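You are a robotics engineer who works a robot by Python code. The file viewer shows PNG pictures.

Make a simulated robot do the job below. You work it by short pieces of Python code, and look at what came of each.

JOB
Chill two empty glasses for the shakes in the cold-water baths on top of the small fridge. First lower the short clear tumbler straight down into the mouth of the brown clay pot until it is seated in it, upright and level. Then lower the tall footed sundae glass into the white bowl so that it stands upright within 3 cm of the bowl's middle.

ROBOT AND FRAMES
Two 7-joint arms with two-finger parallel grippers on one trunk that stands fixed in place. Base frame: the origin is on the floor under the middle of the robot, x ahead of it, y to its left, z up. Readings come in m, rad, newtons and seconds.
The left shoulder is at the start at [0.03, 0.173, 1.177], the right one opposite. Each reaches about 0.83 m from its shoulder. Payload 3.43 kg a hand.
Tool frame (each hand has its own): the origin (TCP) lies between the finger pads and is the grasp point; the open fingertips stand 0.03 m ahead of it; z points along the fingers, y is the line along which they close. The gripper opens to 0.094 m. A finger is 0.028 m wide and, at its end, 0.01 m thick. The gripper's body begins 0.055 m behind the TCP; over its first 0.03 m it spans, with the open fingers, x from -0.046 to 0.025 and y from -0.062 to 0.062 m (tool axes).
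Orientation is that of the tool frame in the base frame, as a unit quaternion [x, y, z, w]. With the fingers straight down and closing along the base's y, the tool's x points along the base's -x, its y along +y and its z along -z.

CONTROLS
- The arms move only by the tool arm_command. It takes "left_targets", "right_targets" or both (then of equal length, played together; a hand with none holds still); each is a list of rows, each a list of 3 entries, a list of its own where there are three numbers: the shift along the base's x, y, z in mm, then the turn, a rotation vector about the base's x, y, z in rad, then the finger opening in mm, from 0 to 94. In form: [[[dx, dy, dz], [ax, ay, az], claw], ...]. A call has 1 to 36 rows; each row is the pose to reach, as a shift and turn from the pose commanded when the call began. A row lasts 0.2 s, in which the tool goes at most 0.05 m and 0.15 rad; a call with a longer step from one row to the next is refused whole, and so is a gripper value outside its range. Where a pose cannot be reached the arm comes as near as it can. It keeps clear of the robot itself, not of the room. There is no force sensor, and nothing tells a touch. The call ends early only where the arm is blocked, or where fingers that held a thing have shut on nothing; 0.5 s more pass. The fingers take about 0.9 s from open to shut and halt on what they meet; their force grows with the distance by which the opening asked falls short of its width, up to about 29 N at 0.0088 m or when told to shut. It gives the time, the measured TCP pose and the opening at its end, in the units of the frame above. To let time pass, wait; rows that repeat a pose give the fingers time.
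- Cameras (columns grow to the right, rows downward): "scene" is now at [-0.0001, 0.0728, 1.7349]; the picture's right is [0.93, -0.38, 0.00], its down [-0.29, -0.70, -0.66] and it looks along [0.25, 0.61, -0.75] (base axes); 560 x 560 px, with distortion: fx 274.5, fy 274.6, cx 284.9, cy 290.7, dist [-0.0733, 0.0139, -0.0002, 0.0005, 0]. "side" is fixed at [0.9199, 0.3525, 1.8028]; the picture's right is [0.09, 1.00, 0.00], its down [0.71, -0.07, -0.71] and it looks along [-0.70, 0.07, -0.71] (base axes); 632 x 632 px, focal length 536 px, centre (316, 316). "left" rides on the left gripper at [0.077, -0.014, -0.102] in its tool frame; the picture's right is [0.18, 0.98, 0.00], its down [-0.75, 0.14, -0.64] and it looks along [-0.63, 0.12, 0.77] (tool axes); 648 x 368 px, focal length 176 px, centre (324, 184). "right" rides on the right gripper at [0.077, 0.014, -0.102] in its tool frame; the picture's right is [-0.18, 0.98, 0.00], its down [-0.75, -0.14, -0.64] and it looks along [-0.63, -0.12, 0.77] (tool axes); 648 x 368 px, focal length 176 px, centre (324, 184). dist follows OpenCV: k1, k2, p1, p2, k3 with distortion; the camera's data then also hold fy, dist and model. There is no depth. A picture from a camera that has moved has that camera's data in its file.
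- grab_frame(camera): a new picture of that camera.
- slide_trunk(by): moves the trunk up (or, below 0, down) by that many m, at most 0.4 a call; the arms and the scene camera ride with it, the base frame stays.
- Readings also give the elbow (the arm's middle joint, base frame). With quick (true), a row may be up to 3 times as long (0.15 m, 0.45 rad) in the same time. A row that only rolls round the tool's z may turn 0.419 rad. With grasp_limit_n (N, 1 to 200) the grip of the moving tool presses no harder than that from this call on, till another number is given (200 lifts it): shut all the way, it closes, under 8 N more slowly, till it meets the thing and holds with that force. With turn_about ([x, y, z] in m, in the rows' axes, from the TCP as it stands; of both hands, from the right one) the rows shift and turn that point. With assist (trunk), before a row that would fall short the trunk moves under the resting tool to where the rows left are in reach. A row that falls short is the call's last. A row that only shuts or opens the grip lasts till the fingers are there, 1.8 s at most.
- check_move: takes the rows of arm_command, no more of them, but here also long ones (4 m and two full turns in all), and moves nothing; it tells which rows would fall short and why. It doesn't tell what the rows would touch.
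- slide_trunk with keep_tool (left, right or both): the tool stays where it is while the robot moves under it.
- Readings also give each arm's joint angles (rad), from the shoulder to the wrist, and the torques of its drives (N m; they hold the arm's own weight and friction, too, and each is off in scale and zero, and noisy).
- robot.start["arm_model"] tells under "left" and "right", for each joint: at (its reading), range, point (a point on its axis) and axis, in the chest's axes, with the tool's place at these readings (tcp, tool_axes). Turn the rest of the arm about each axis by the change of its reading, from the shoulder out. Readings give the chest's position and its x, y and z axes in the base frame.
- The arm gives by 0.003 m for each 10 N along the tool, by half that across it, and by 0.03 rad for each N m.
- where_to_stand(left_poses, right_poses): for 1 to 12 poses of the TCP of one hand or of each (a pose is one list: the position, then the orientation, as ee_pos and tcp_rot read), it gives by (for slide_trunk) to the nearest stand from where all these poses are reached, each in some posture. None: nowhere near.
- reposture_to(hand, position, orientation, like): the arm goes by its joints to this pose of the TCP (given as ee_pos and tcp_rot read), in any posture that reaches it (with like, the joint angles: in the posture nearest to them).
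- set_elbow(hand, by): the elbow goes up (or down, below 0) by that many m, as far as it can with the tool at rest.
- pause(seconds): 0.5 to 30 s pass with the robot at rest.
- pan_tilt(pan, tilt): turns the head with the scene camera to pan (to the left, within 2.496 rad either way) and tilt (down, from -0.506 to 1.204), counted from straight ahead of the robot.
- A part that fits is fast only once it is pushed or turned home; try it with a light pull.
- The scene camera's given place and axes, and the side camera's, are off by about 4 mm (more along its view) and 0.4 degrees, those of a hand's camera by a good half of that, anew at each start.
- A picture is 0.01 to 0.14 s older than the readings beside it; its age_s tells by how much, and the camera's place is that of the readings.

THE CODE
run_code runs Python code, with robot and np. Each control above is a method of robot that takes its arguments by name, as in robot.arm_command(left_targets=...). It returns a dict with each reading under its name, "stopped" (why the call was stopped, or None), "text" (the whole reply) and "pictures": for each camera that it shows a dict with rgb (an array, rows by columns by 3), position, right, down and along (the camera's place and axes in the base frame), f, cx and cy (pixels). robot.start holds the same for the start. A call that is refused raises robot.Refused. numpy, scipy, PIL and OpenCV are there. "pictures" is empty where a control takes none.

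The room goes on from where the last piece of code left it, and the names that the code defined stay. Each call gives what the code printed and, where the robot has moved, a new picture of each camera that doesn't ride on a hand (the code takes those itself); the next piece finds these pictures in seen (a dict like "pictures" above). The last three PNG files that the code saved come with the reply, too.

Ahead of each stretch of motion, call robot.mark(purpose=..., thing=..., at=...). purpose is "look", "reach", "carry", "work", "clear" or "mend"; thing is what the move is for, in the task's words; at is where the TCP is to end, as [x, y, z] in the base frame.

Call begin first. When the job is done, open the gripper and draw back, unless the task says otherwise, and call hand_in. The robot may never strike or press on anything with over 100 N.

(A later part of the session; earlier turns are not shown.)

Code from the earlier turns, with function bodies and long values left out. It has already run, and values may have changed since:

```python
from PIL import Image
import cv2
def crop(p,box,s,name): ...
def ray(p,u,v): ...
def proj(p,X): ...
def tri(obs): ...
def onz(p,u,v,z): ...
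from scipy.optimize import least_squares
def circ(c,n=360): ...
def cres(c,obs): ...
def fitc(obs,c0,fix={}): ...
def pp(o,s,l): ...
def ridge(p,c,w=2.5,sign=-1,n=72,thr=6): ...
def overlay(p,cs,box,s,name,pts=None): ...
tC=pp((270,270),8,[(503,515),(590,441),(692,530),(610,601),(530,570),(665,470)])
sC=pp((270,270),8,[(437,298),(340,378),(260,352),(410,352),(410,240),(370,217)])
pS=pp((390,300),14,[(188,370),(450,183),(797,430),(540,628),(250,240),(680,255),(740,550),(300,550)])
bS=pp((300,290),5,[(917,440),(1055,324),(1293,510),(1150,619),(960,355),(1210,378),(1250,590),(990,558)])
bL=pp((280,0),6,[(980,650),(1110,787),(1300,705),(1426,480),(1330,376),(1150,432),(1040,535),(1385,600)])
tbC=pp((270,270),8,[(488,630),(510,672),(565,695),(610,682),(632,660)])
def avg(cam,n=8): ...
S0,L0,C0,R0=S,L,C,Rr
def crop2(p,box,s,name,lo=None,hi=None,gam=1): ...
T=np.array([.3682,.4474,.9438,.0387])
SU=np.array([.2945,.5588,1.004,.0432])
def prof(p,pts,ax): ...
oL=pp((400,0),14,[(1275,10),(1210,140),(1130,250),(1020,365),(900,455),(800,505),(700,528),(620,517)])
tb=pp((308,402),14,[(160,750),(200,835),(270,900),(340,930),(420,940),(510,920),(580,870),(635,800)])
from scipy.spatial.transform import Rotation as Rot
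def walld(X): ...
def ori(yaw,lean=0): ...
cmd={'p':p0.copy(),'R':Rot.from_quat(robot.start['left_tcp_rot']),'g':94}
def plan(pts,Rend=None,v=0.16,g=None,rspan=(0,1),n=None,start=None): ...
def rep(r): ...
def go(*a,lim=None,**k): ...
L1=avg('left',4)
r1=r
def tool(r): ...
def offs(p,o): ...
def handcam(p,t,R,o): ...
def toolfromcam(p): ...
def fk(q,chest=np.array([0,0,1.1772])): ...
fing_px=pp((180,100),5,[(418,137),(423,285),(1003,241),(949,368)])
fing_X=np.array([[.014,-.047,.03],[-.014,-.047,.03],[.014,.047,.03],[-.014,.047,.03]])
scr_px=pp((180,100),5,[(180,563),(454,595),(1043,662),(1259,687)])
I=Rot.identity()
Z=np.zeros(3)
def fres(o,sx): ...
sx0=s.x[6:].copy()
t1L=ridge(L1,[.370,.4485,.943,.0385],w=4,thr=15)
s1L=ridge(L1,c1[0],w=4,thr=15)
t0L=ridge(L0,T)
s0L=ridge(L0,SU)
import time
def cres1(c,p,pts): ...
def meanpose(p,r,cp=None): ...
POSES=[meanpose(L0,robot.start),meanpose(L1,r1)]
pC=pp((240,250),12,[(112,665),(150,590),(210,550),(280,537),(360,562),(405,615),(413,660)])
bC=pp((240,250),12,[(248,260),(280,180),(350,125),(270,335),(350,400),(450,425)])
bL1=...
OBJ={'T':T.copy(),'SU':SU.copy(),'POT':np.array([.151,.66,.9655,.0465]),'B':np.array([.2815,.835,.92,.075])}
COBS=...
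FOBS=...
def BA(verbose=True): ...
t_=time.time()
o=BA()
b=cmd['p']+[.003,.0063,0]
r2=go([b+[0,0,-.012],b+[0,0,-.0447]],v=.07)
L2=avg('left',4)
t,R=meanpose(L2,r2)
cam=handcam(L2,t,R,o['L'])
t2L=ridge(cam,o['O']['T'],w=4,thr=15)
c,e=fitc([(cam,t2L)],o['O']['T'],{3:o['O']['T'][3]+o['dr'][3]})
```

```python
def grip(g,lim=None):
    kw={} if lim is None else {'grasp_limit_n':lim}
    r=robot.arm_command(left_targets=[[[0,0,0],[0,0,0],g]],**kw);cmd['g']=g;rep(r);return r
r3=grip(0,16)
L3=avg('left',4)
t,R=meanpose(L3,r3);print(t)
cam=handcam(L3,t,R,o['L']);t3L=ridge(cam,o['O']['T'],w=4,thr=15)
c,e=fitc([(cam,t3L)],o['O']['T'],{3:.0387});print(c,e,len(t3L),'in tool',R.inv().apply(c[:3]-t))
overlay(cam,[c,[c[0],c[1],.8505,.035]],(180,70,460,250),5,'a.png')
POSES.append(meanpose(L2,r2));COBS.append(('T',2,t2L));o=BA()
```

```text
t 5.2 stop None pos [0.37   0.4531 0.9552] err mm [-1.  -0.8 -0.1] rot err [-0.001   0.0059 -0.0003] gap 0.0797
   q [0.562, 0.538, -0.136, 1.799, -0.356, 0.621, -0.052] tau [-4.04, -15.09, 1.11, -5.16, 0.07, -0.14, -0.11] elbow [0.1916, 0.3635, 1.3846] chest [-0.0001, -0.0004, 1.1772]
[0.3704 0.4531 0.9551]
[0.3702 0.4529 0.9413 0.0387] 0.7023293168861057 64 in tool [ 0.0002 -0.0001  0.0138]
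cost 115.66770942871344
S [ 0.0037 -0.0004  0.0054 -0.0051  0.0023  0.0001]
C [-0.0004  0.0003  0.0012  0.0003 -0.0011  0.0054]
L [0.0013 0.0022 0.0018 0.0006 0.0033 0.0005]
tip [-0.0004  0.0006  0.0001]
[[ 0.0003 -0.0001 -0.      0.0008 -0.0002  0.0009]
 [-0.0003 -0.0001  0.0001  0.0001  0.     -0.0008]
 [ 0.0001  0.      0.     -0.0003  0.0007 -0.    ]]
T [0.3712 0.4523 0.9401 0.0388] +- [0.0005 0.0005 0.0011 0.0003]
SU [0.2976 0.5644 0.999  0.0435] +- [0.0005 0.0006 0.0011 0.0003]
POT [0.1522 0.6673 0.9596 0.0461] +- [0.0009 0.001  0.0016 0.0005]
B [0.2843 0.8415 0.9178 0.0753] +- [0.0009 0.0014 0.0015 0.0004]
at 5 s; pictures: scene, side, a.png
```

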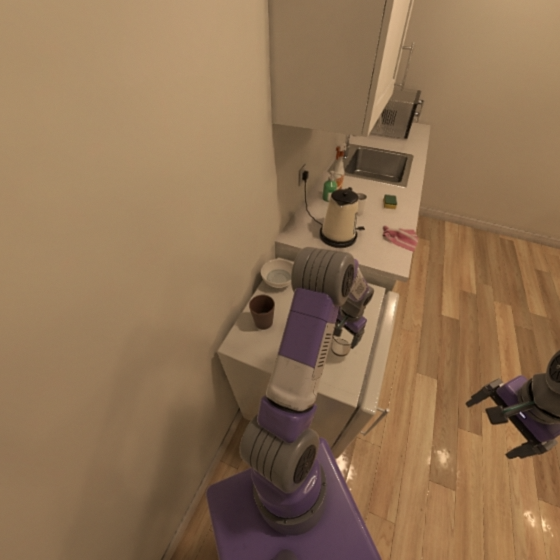

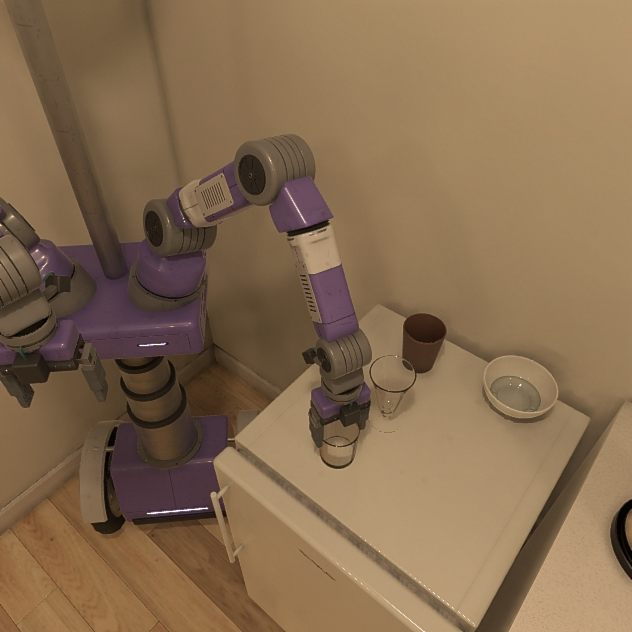

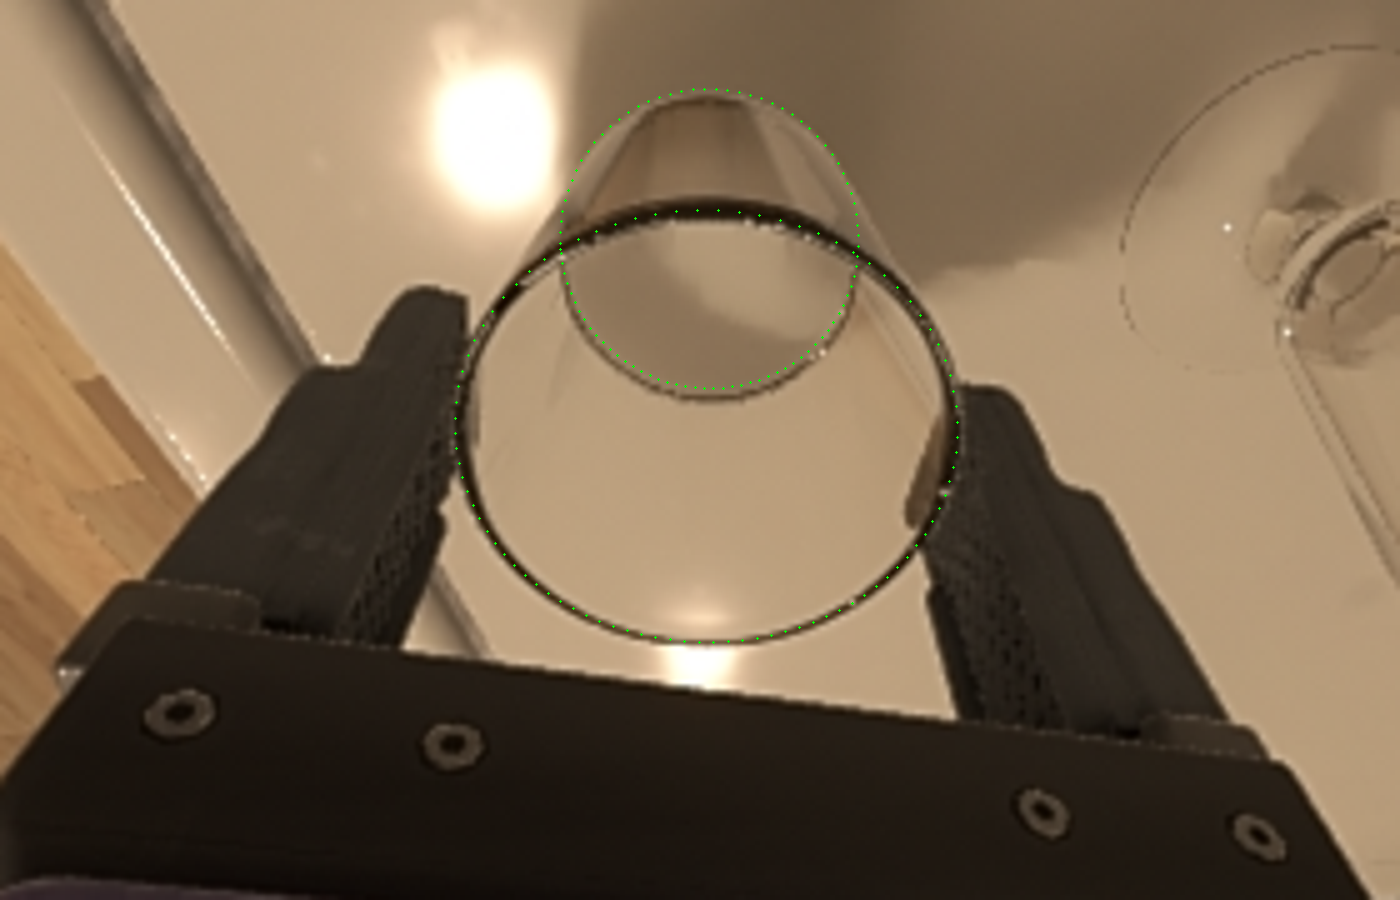

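```python
wp=[[.370,.451,1.06],[.325,.452,1.145],[.2,.585,1.145],[.1527,.668,1.13],[.1527,.668,1.083]]
rows,new=plan(wp,ori(.85),v=.16,rspan=(.15,.9))
su=o['O']['SU']
cl=[]
for rw in rows:
    p=cmd['p']+np.array(rw[0])/1000
    dh=np.linalg.norm(p[:2]-su[:2])-.045-.041;dz=p[2]-.105-1.001
    cl.append(np.hypot(max(dh,0),max(dz,0)))
print(len(rows),min(cl));ck=robot.check_move(left_targets=rows);print(ck['text'])
if min(cl)>.025 and 'short' not in ck['text'].replace('would fall short: none',''):
    robot.mark(purpose='carry',thing='short clear tumbler',at=[.152,.667,1.01])
    r4=go(wp,ori(.85),v=.16,rspan=(.15,.9))
    L4=avg('left',4);S4=avg('side',4)
    t,R=meanpose(L4,r4);print(t)
    cam=handcam(L4,t,R,o['L'])
    overlay(cam,[o['O']['POT']],(180,70,460,250),5,'a.png')
    crop2(S4,(380,230,480,380),7,'b.png')
```

```text
22 0.030492386260872324
every row is in reach
t 7.1 stop stopped in row 8 (left hand): the held thing left the tool; the commanded pose is now the measured one pos [0.3483 0.4514 1.099 ] err mm [ 195.6 -216.6   16. ] rot err [-0.0037 -0.0017 -0.4003] gap 0.0735
   q [0.485, 0.209, -0.136, 1.798, -0.311, 0.956, -0.007] tau [-2.79, -11.34, 1.59, -6.74, 0.14, -0.16, -0.19] elbow [0.1174, 0.3259, 1.4506] chest [-0.0007, 0.0002, 1.1778]
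[0.3481 0.452  1.0998]
at 10 s; pictures: scene, side, a.png, b.png
```

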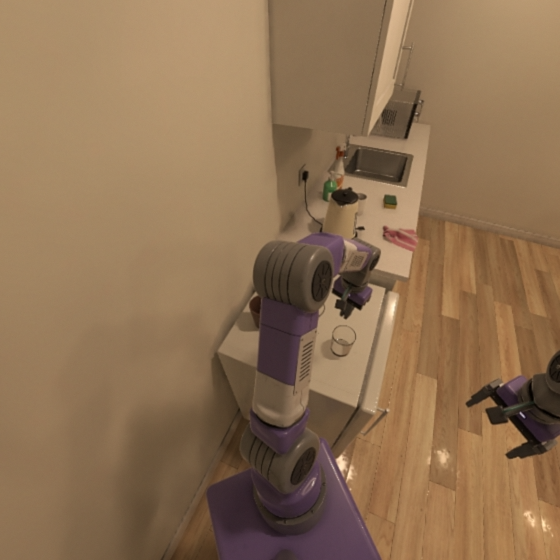

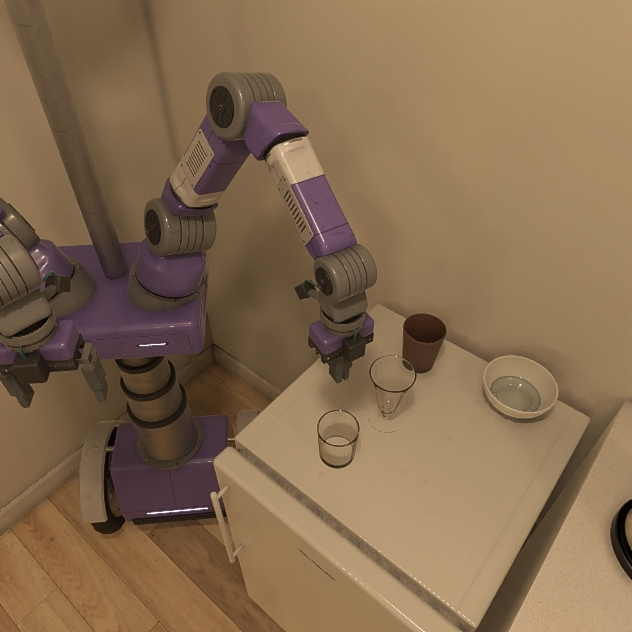

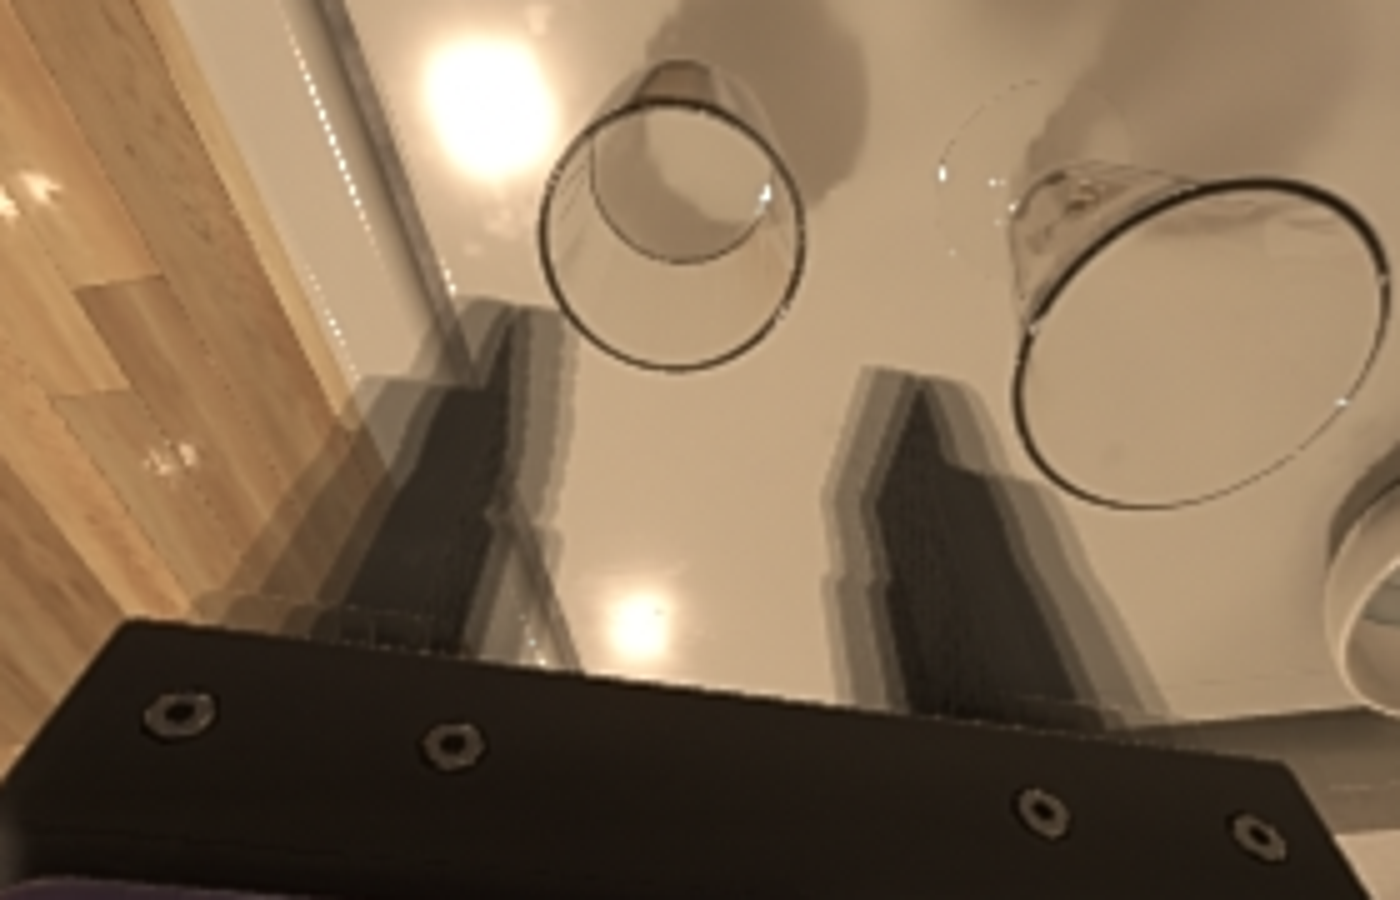

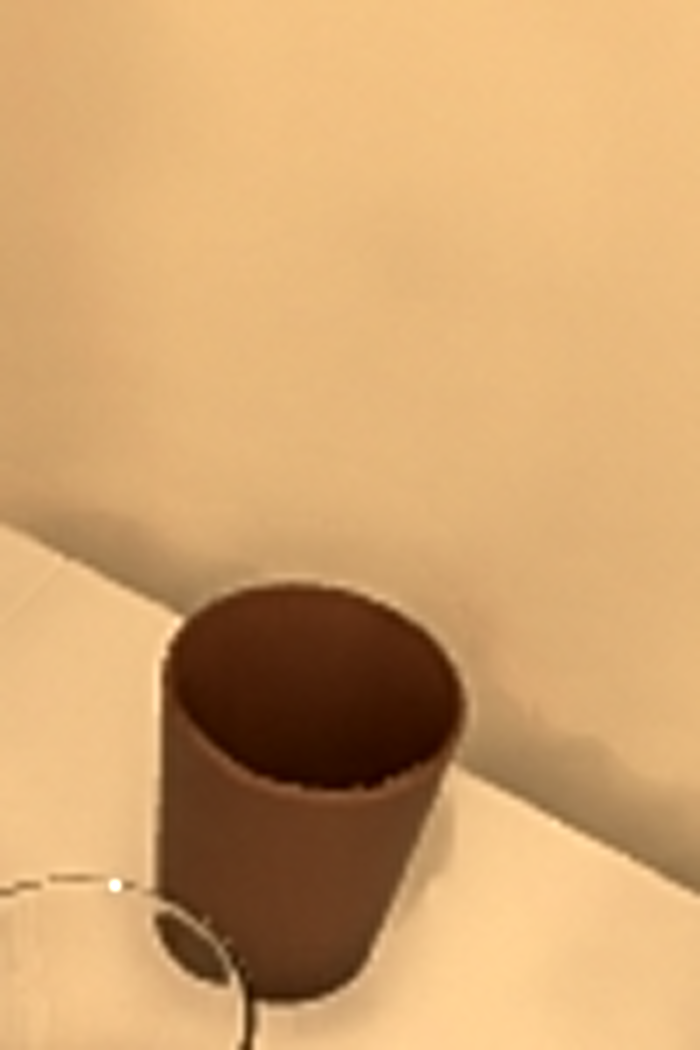

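```python
print(r3['text']);print(r4['text'])
print(np.array([rw[0] for rw in rows[:10]]))
L4=avg('left',4);S4=avg('side',4)
t,R=meanpose(L4,r4);print(t,toolfromcam(L4)[0])
cam=handcam(L4,t,R,o['L']);t4L=ridge(cam,o['O']['T'],w=4,thr=15)
print(fitc([(cam,t4L)],o['O']['T'],{2:.9405}))
cs=offs(S4,o['S']);print('side now',fitc([(cs,ridge(cs,o['O']['T']))],o['O']['T'],{2:.9405}))
cs=offs(S0,o['S']);print('side before',fitc([(cs,ridge(cs,o['O']['T']))],o['O']['T'],{2:.9405}))
print(r4['pictures'].keys(),r3['pictures'].keys())
crop2(L4,(180,70,460,250),5,'a.png',gam=.6)
crop2(L3,(220,100,420,230),7,'b.png',gam=.6)
crop2(S4,(300,300,420,480),6,'c.png',gam=.8)
```

```text
clock: 5.2
left_ee_pos: [0.37, 0.4531, 0.9552]
left_tcp_rot: [-0.174, 0.985, 0.0, -0.003]
left_finger_gap: 0.0797
left_joint angles: [0.562, 0.538, -0.136, 1.799, -0.356, 0.621, -0.052]
left_joint torques: [-4.04, -15.09, 1.11, -5.16, 0.07, -0.14, -0.11]
left_elbow: [0.1916, 0.3635, 1.3846]
right_ee_pos: [0.4274, 0.0415, 1.1997]
right_tcp_rot: [0.0, 1.0, 0.0, 0.001]
right_finger_gap: 0.0942
right_joint angles: [-0.644, 0.585, -0.045, 1.482, -0.272, 1.29, 0.709]
right_joint torques: [-4.2, -12.22, 1.69, -5.96, 0.04, -0.06, -0.04]
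right_elbow: [0.1977, -0.142, 1.4563]
left joints allow a turn about the tool's z of: [3.491, -4.189]
trunk travel left (down, up): [-0.294, 0.116]
chest position: [-0.0001, -0.0004, 1.1772]
chest axes: [[1.0, 0.0, 0.0], [0.0, 1.0, 0.0], [0.0, 0.0, 1.0]]
head pan, tilt: [1.182, 0.855]
clock: 7.1
left_ee_pos: [0.3483, 0.4514, 1.099]
left_tcp_rot: [-0.223, 0.975, -0.002, 0.0]
left_finger_gap: 0.0735
left_joint angles: [0.485, 0.209, -0.136, 1.798, -0.311, 0.956, -0.007]
left_joint torques: [-2.79, -11.34, 1.59, -6.74, 0.14, -0.16, -0.19]
left_elbow: [0.1174, 0.3259, 1.4506]
right_ee_pos: [0.427, 0.0408, 1.1996]
right_tcp_rot: [0.0, 1.0, 0.0, 0.001]
right_finger_gap: 0.0942
right_joint angles: [-0.644, 0.585, -0.045, 1.48, -0.272, 1.292, 0.707]
right_joint torques: [-3.83, -12.96, 1.5, -5.38, 0.03, -0.15, 0.01]
right_elbow: [0.1977, -0.142, 1.4563]
left joints allow a turn about the tool's z of: [3.142, -3.142]
trunk travel left (down, up): [-0.294, 0.116]
chest position: [-0.0007, 0.0002, 1.1778]
chest axes: [[1.0, 0.0, 0.0006], [0.0, 1.0, 0.0002], [-0.0006, -0.0002, 1.0]]
head pan, tilt: [1.182, 0.855]
stopped in row 8 (left hand): the held thing left the tool; the commanded pose is now the measured one
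[[ -0.0261  -0.0758   2.7369]
 [ -0.1046  -0.3032  10.9476]
 [ -0.2353  -0.6823  24.6322]
 [ -0.5285  -1.2045  43.7893]
 [ -1.566   -1.8253  68.3999]
 [ -5.5849  -2.3678  98.2216]
 [-14.2705  -2.5273 127.028 ]
 [-27.5236  -1.8655 153.993 ]
 [-47.2157   8.0762 173.957 ]
 [-69.1649  25.6979 184.3505]]
[0.3481 0.452  1.0998] [0.3482 0.453  1.1006]
(array([0.3695, 0.4527, 0.9405, 0.0385]), np.float64(0.32325707370887075))
side now (array([0.3701, 0.4525, 0.9405, 0.0387]), np.float64(0.24034177890719813))
side before (array([0.3715, 0.4522, 0.9405, 0.0386]), np.float64(0.23347414014875348))
dict_keys([]) dict_keys([])
at 10 s; pictures: a.png, b.png, c.png
```

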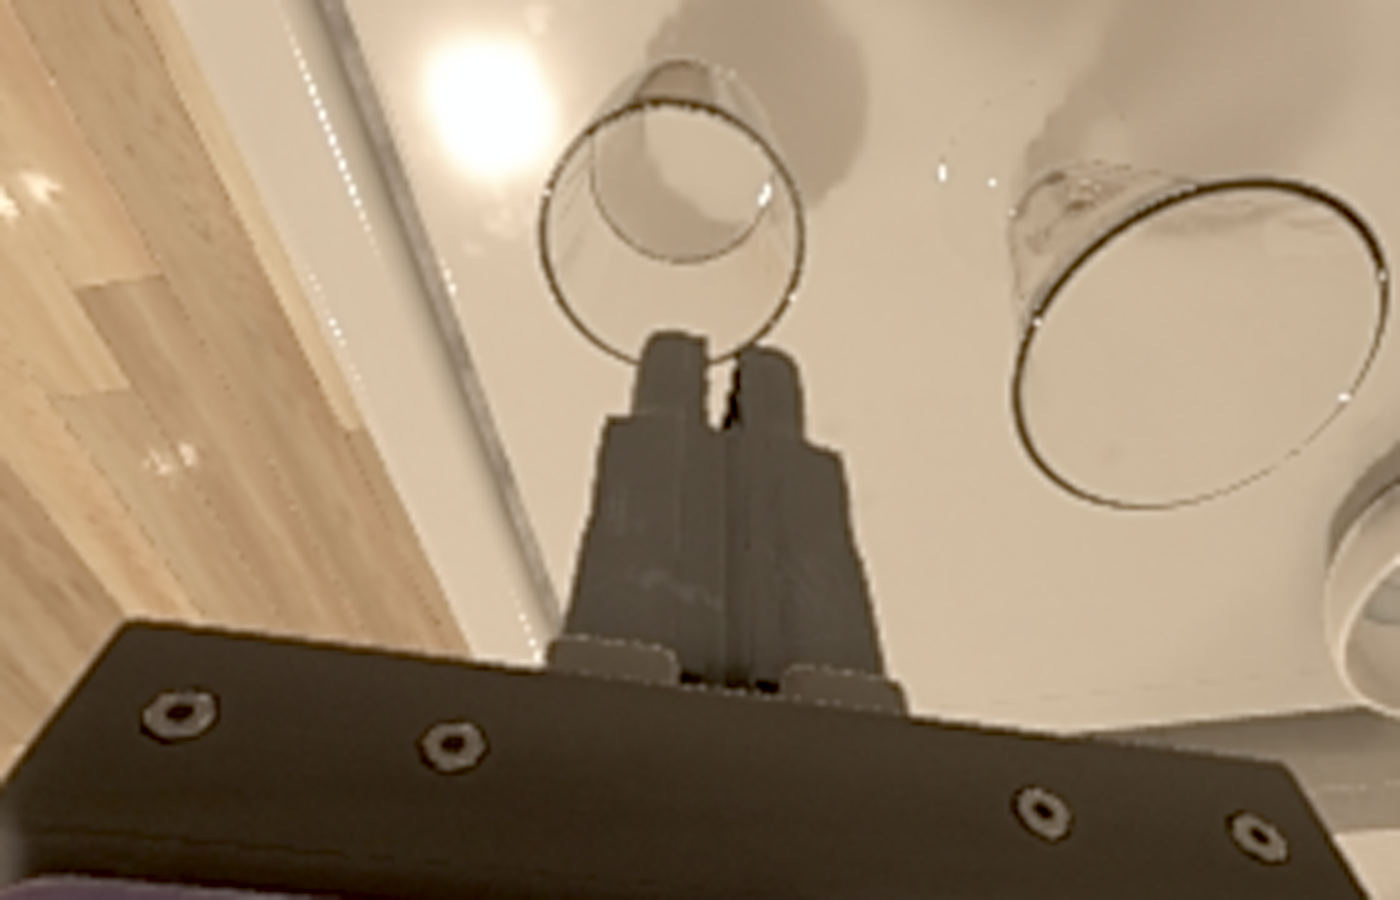

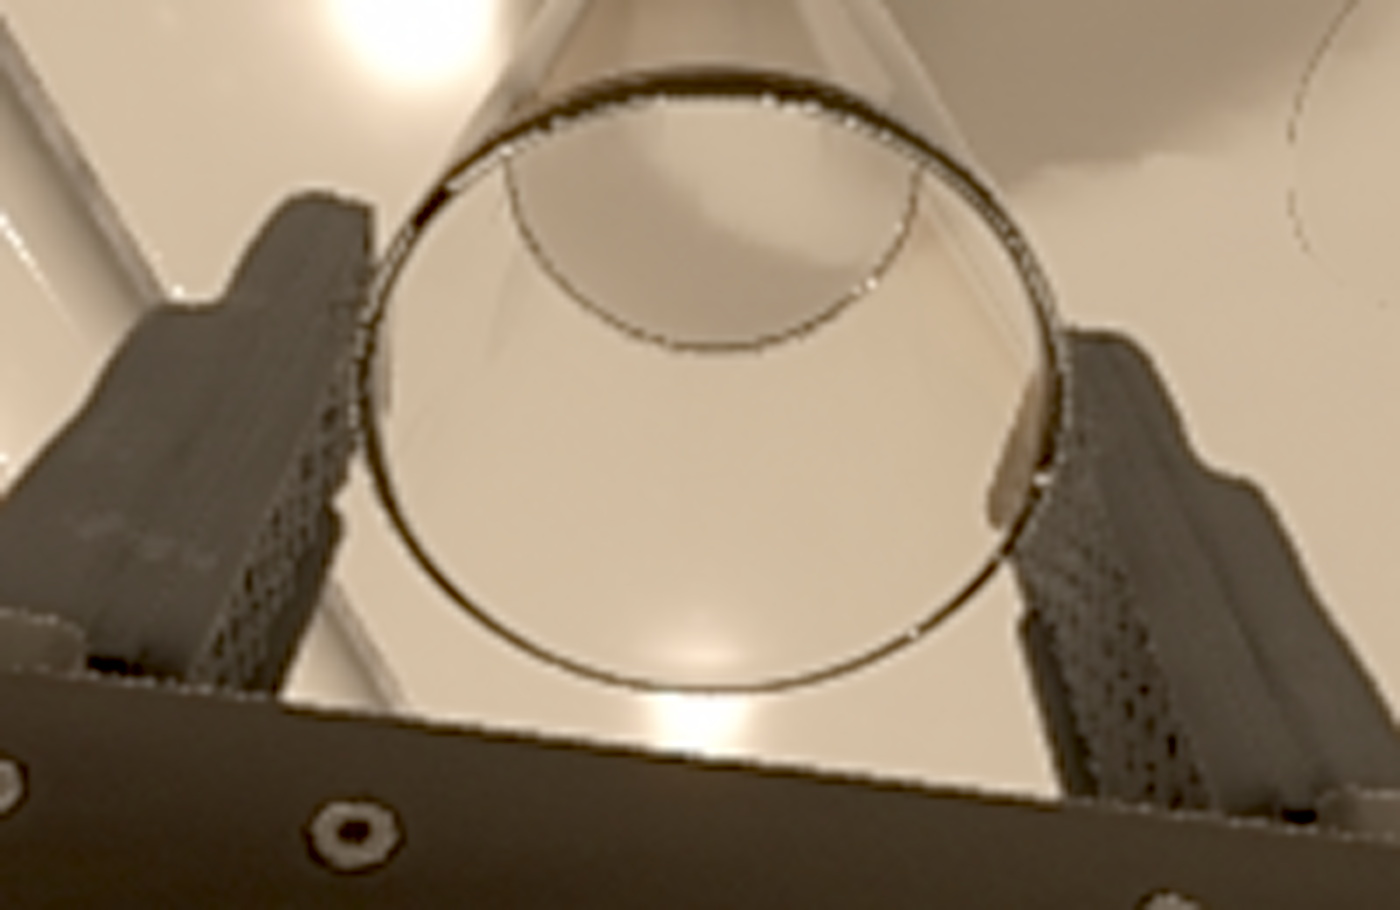

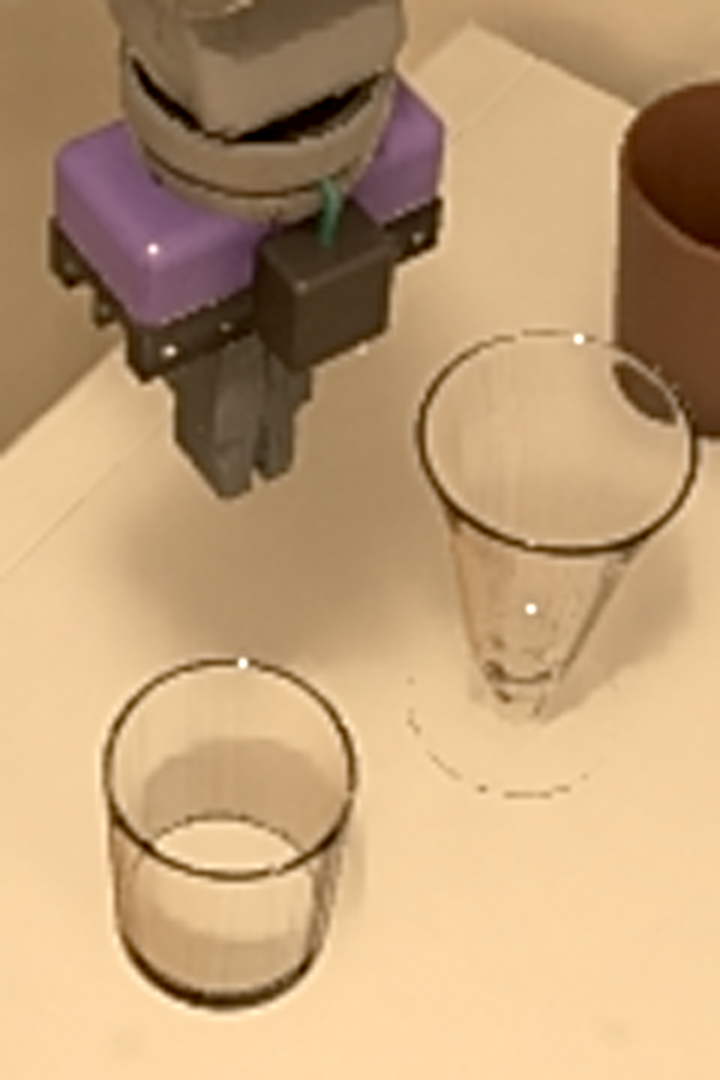

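```python
L5=avg('left',12)
cam=handcam(L5,Z,I,o['L'])
box=(285,125,370,215);s=12
crop2(L5,box,s,'a.png',lo=15,hi=75)
im=np.array(Image.open('a.png'))
for z in np.arange(-.02,.0301,.005):
    a=(proj(cam,[.014,-.006,z])[0]-box[:2])*s
    cv2.circle(im,(int(a[0]),int(a[1])),2,(255,0,0),-1);cv2.putText(im,'%d'%round(z*1000),(int(a[0])-40,int(a[1])+4),0,.5,(255,0,0),1)
    a=(proj(cam,[-.014,.0,z])[0]-box[:2])*s
    cv2.circle(im,(int(a[0]),int(a[1])),1,(0,255,0),-1)
Image.fromarray(im).save('a.png')
box=(355,140,440,225)
crop2(L0,box,s,'b.png',lo=10,hi=75)
im=np.array(Image.open('b.png'))
for z in np.arange(-.02,.0301,.005):
  for x in (-.014,.014):
    a=(proj(cam,[x,.047,z])[0]-box[:2])*s
    cv2.circle(im,(int(a[0]),int(a[1])),2,(255,0,0),-1);cv2.putText(im,'%d'%round(z*1000),(int(a[0])+(20 if x>0 else -50),int(a[1])+4),0,.5,(255,0,0),1)
Image.fromarray(im).save('b.png')
crop2(C0,(455,370,560,470),10,'c.png',gam=.7)
```

```text
at 10 s; pictures: a.png, b.png, c.png
```

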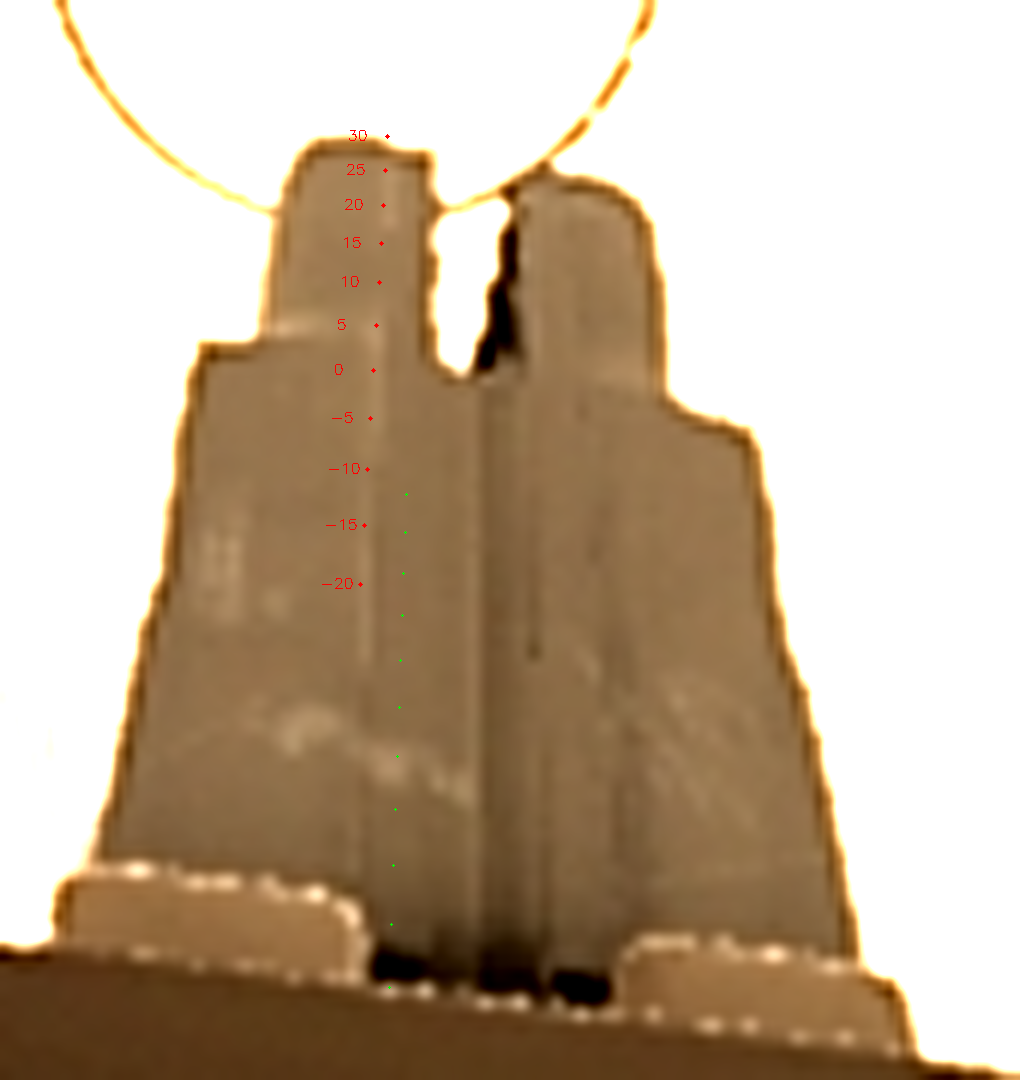

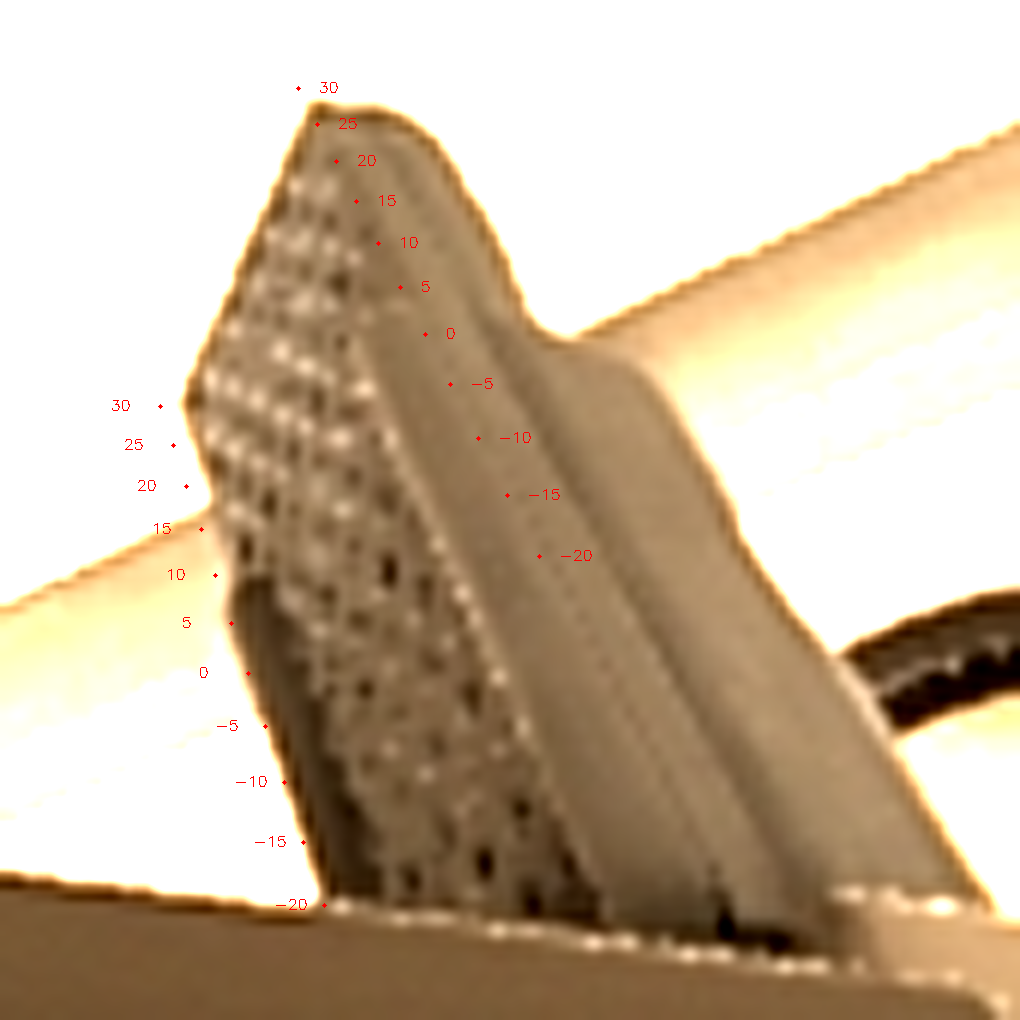

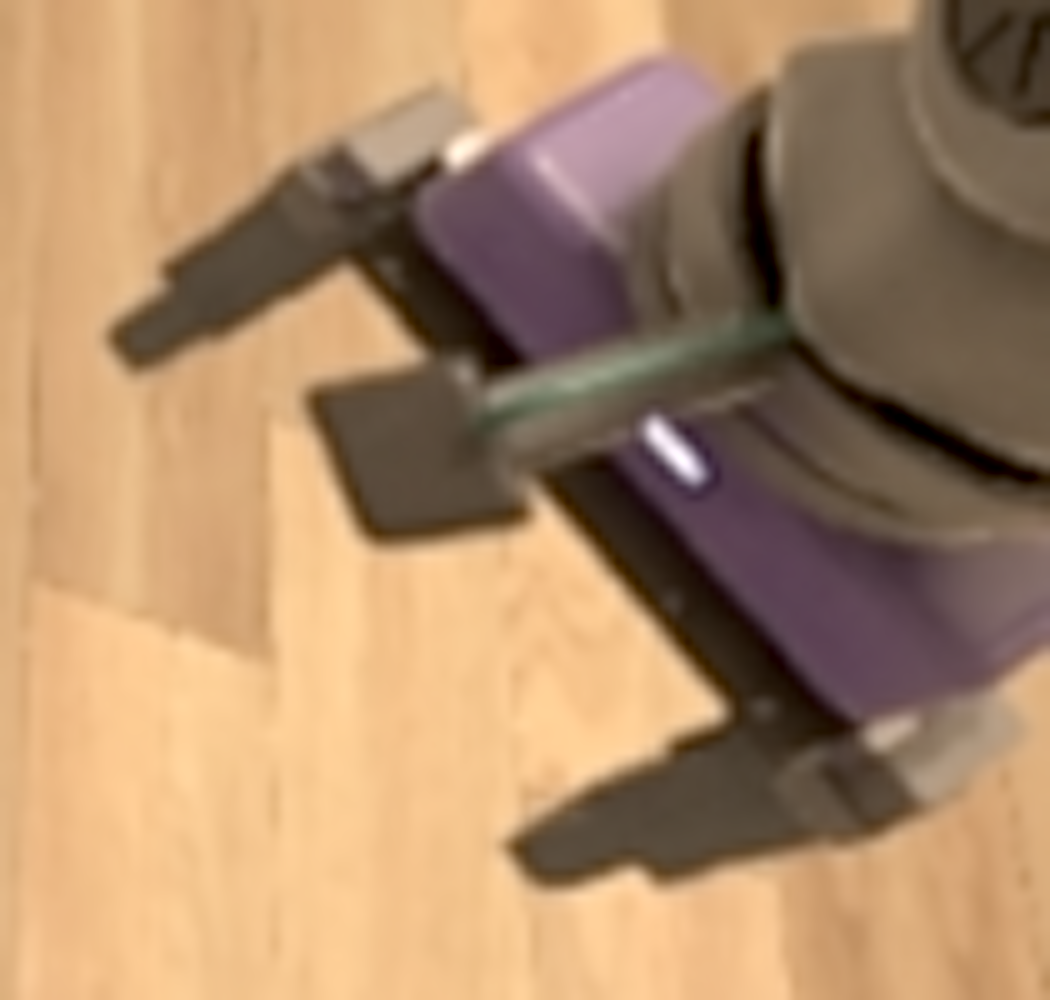

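```python
r5=robot.pause(seconds=0.5)
t,R=meanpose(L5,r5);cmd.update({'p':t.copy(),'R':R,'g':0});rep(r5)
cam=handcam(L5,Z,I,o['L'])
crop2(L0,(215,118,300,203),12,'a.png',lo=10,hi=90)
crop2(L3,(345,135,430,220),12,'b.png',lo=10,hi=170,gam=.7)
crop2(L3,(225,118,310,203),12,'c.png',lo=10,hi=170,gam=.7)
```

```text
t 10.3 stop None pos [0.3488 0.4518 1.0991] err mm [ 0.5873 -0.4208 -0.7911] rot err [-0.0011  0.0001 -0.0002] gap 0.0
   q [0.485, 0.209, -0.136, 1.796, -0.311, 0.96, -0.009] tau [-3.22, -12.36, 1.47, -6.82, 0.1, -0.18, -0.19] elbow [0.12, 0.3296, 1.4504] chest [-0.0001, -0.001, 1.1774]
at 10 s; pictures: scene, side, a.png, b.png, c.png
```

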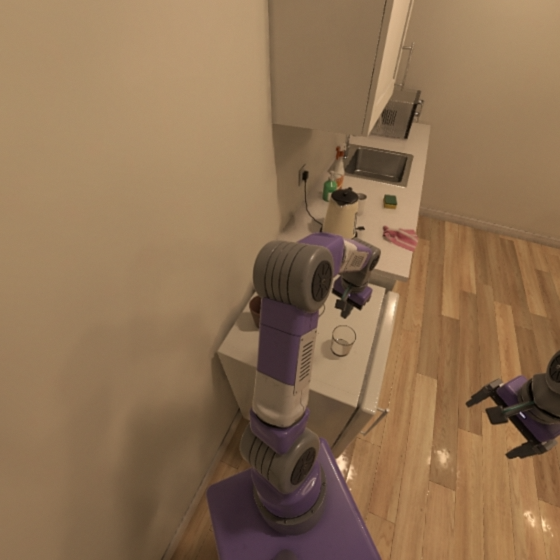

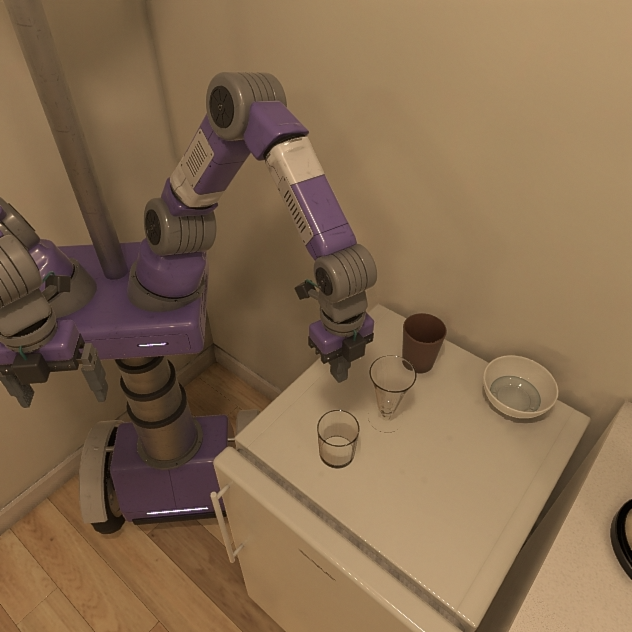

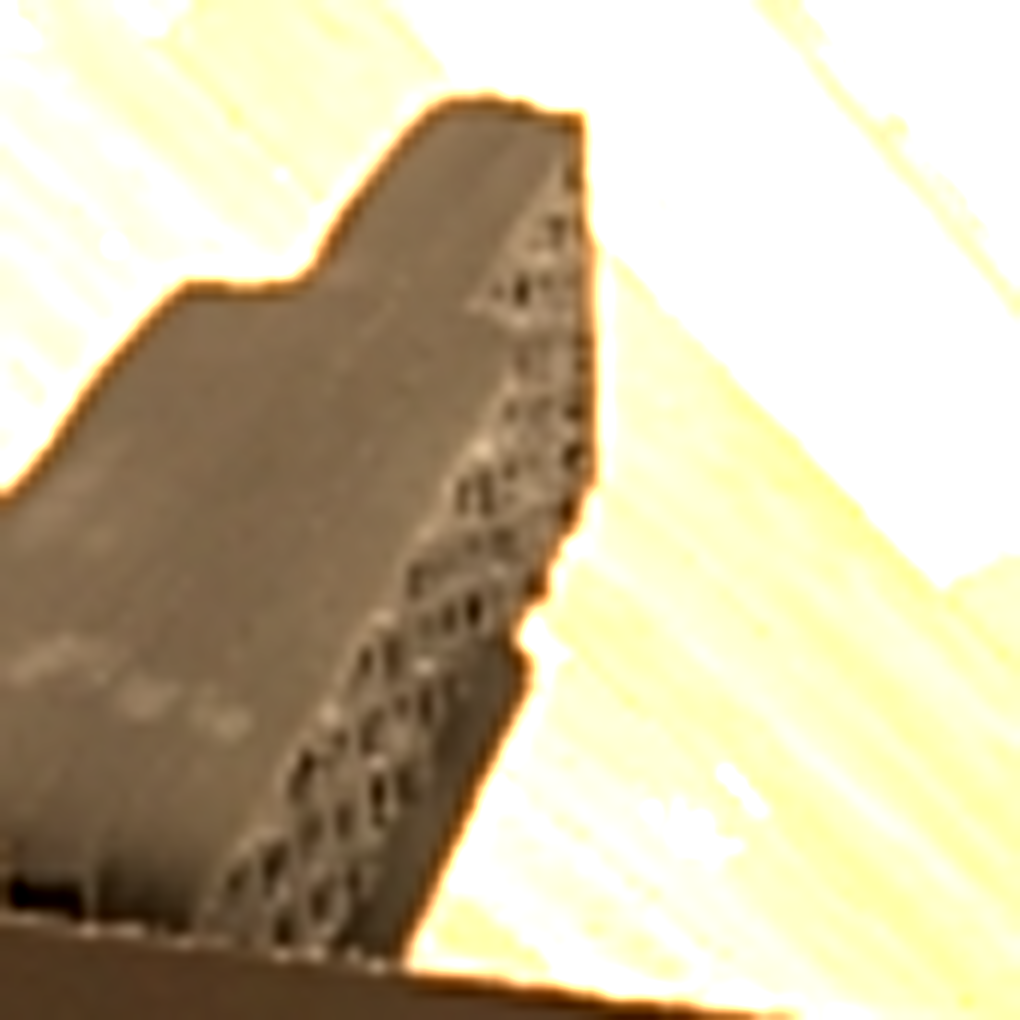

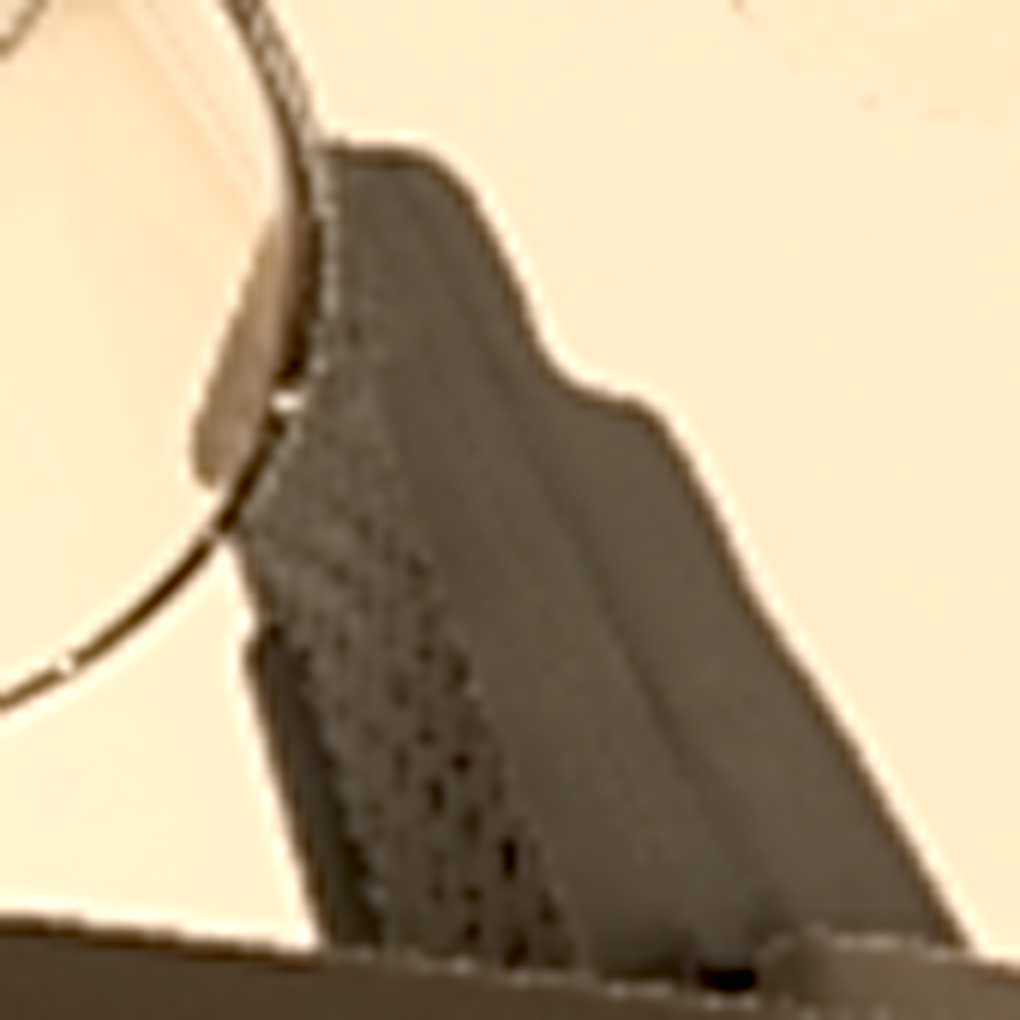

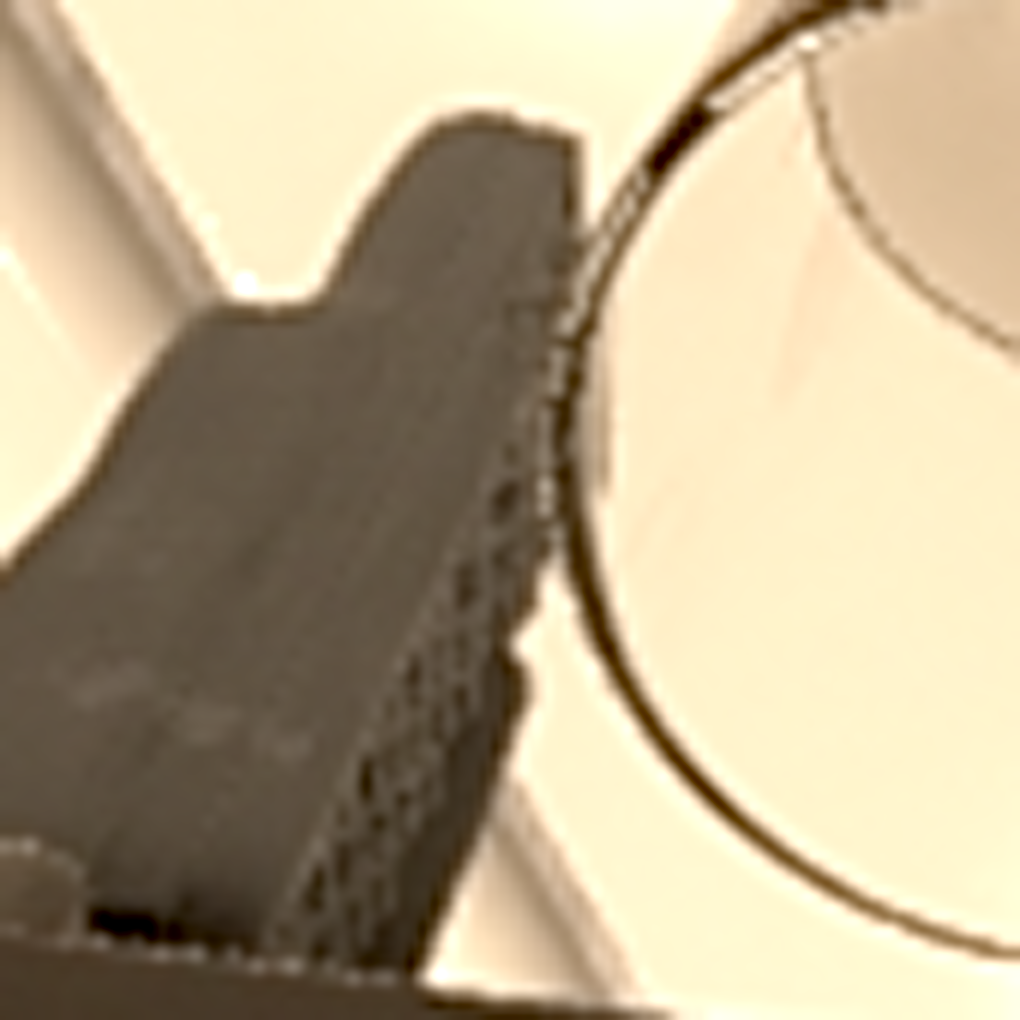

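```python
L6=avg('left',8)
crop2(L6,(285,125,370,215),12,'a.png',lo=15,hi=90)
S6=avg('side',6)
crop2(S6,(305,315,380,390),12,'b.png',gam=.7)
```

```text
at 10 s; pictures: a.png, b.png
```

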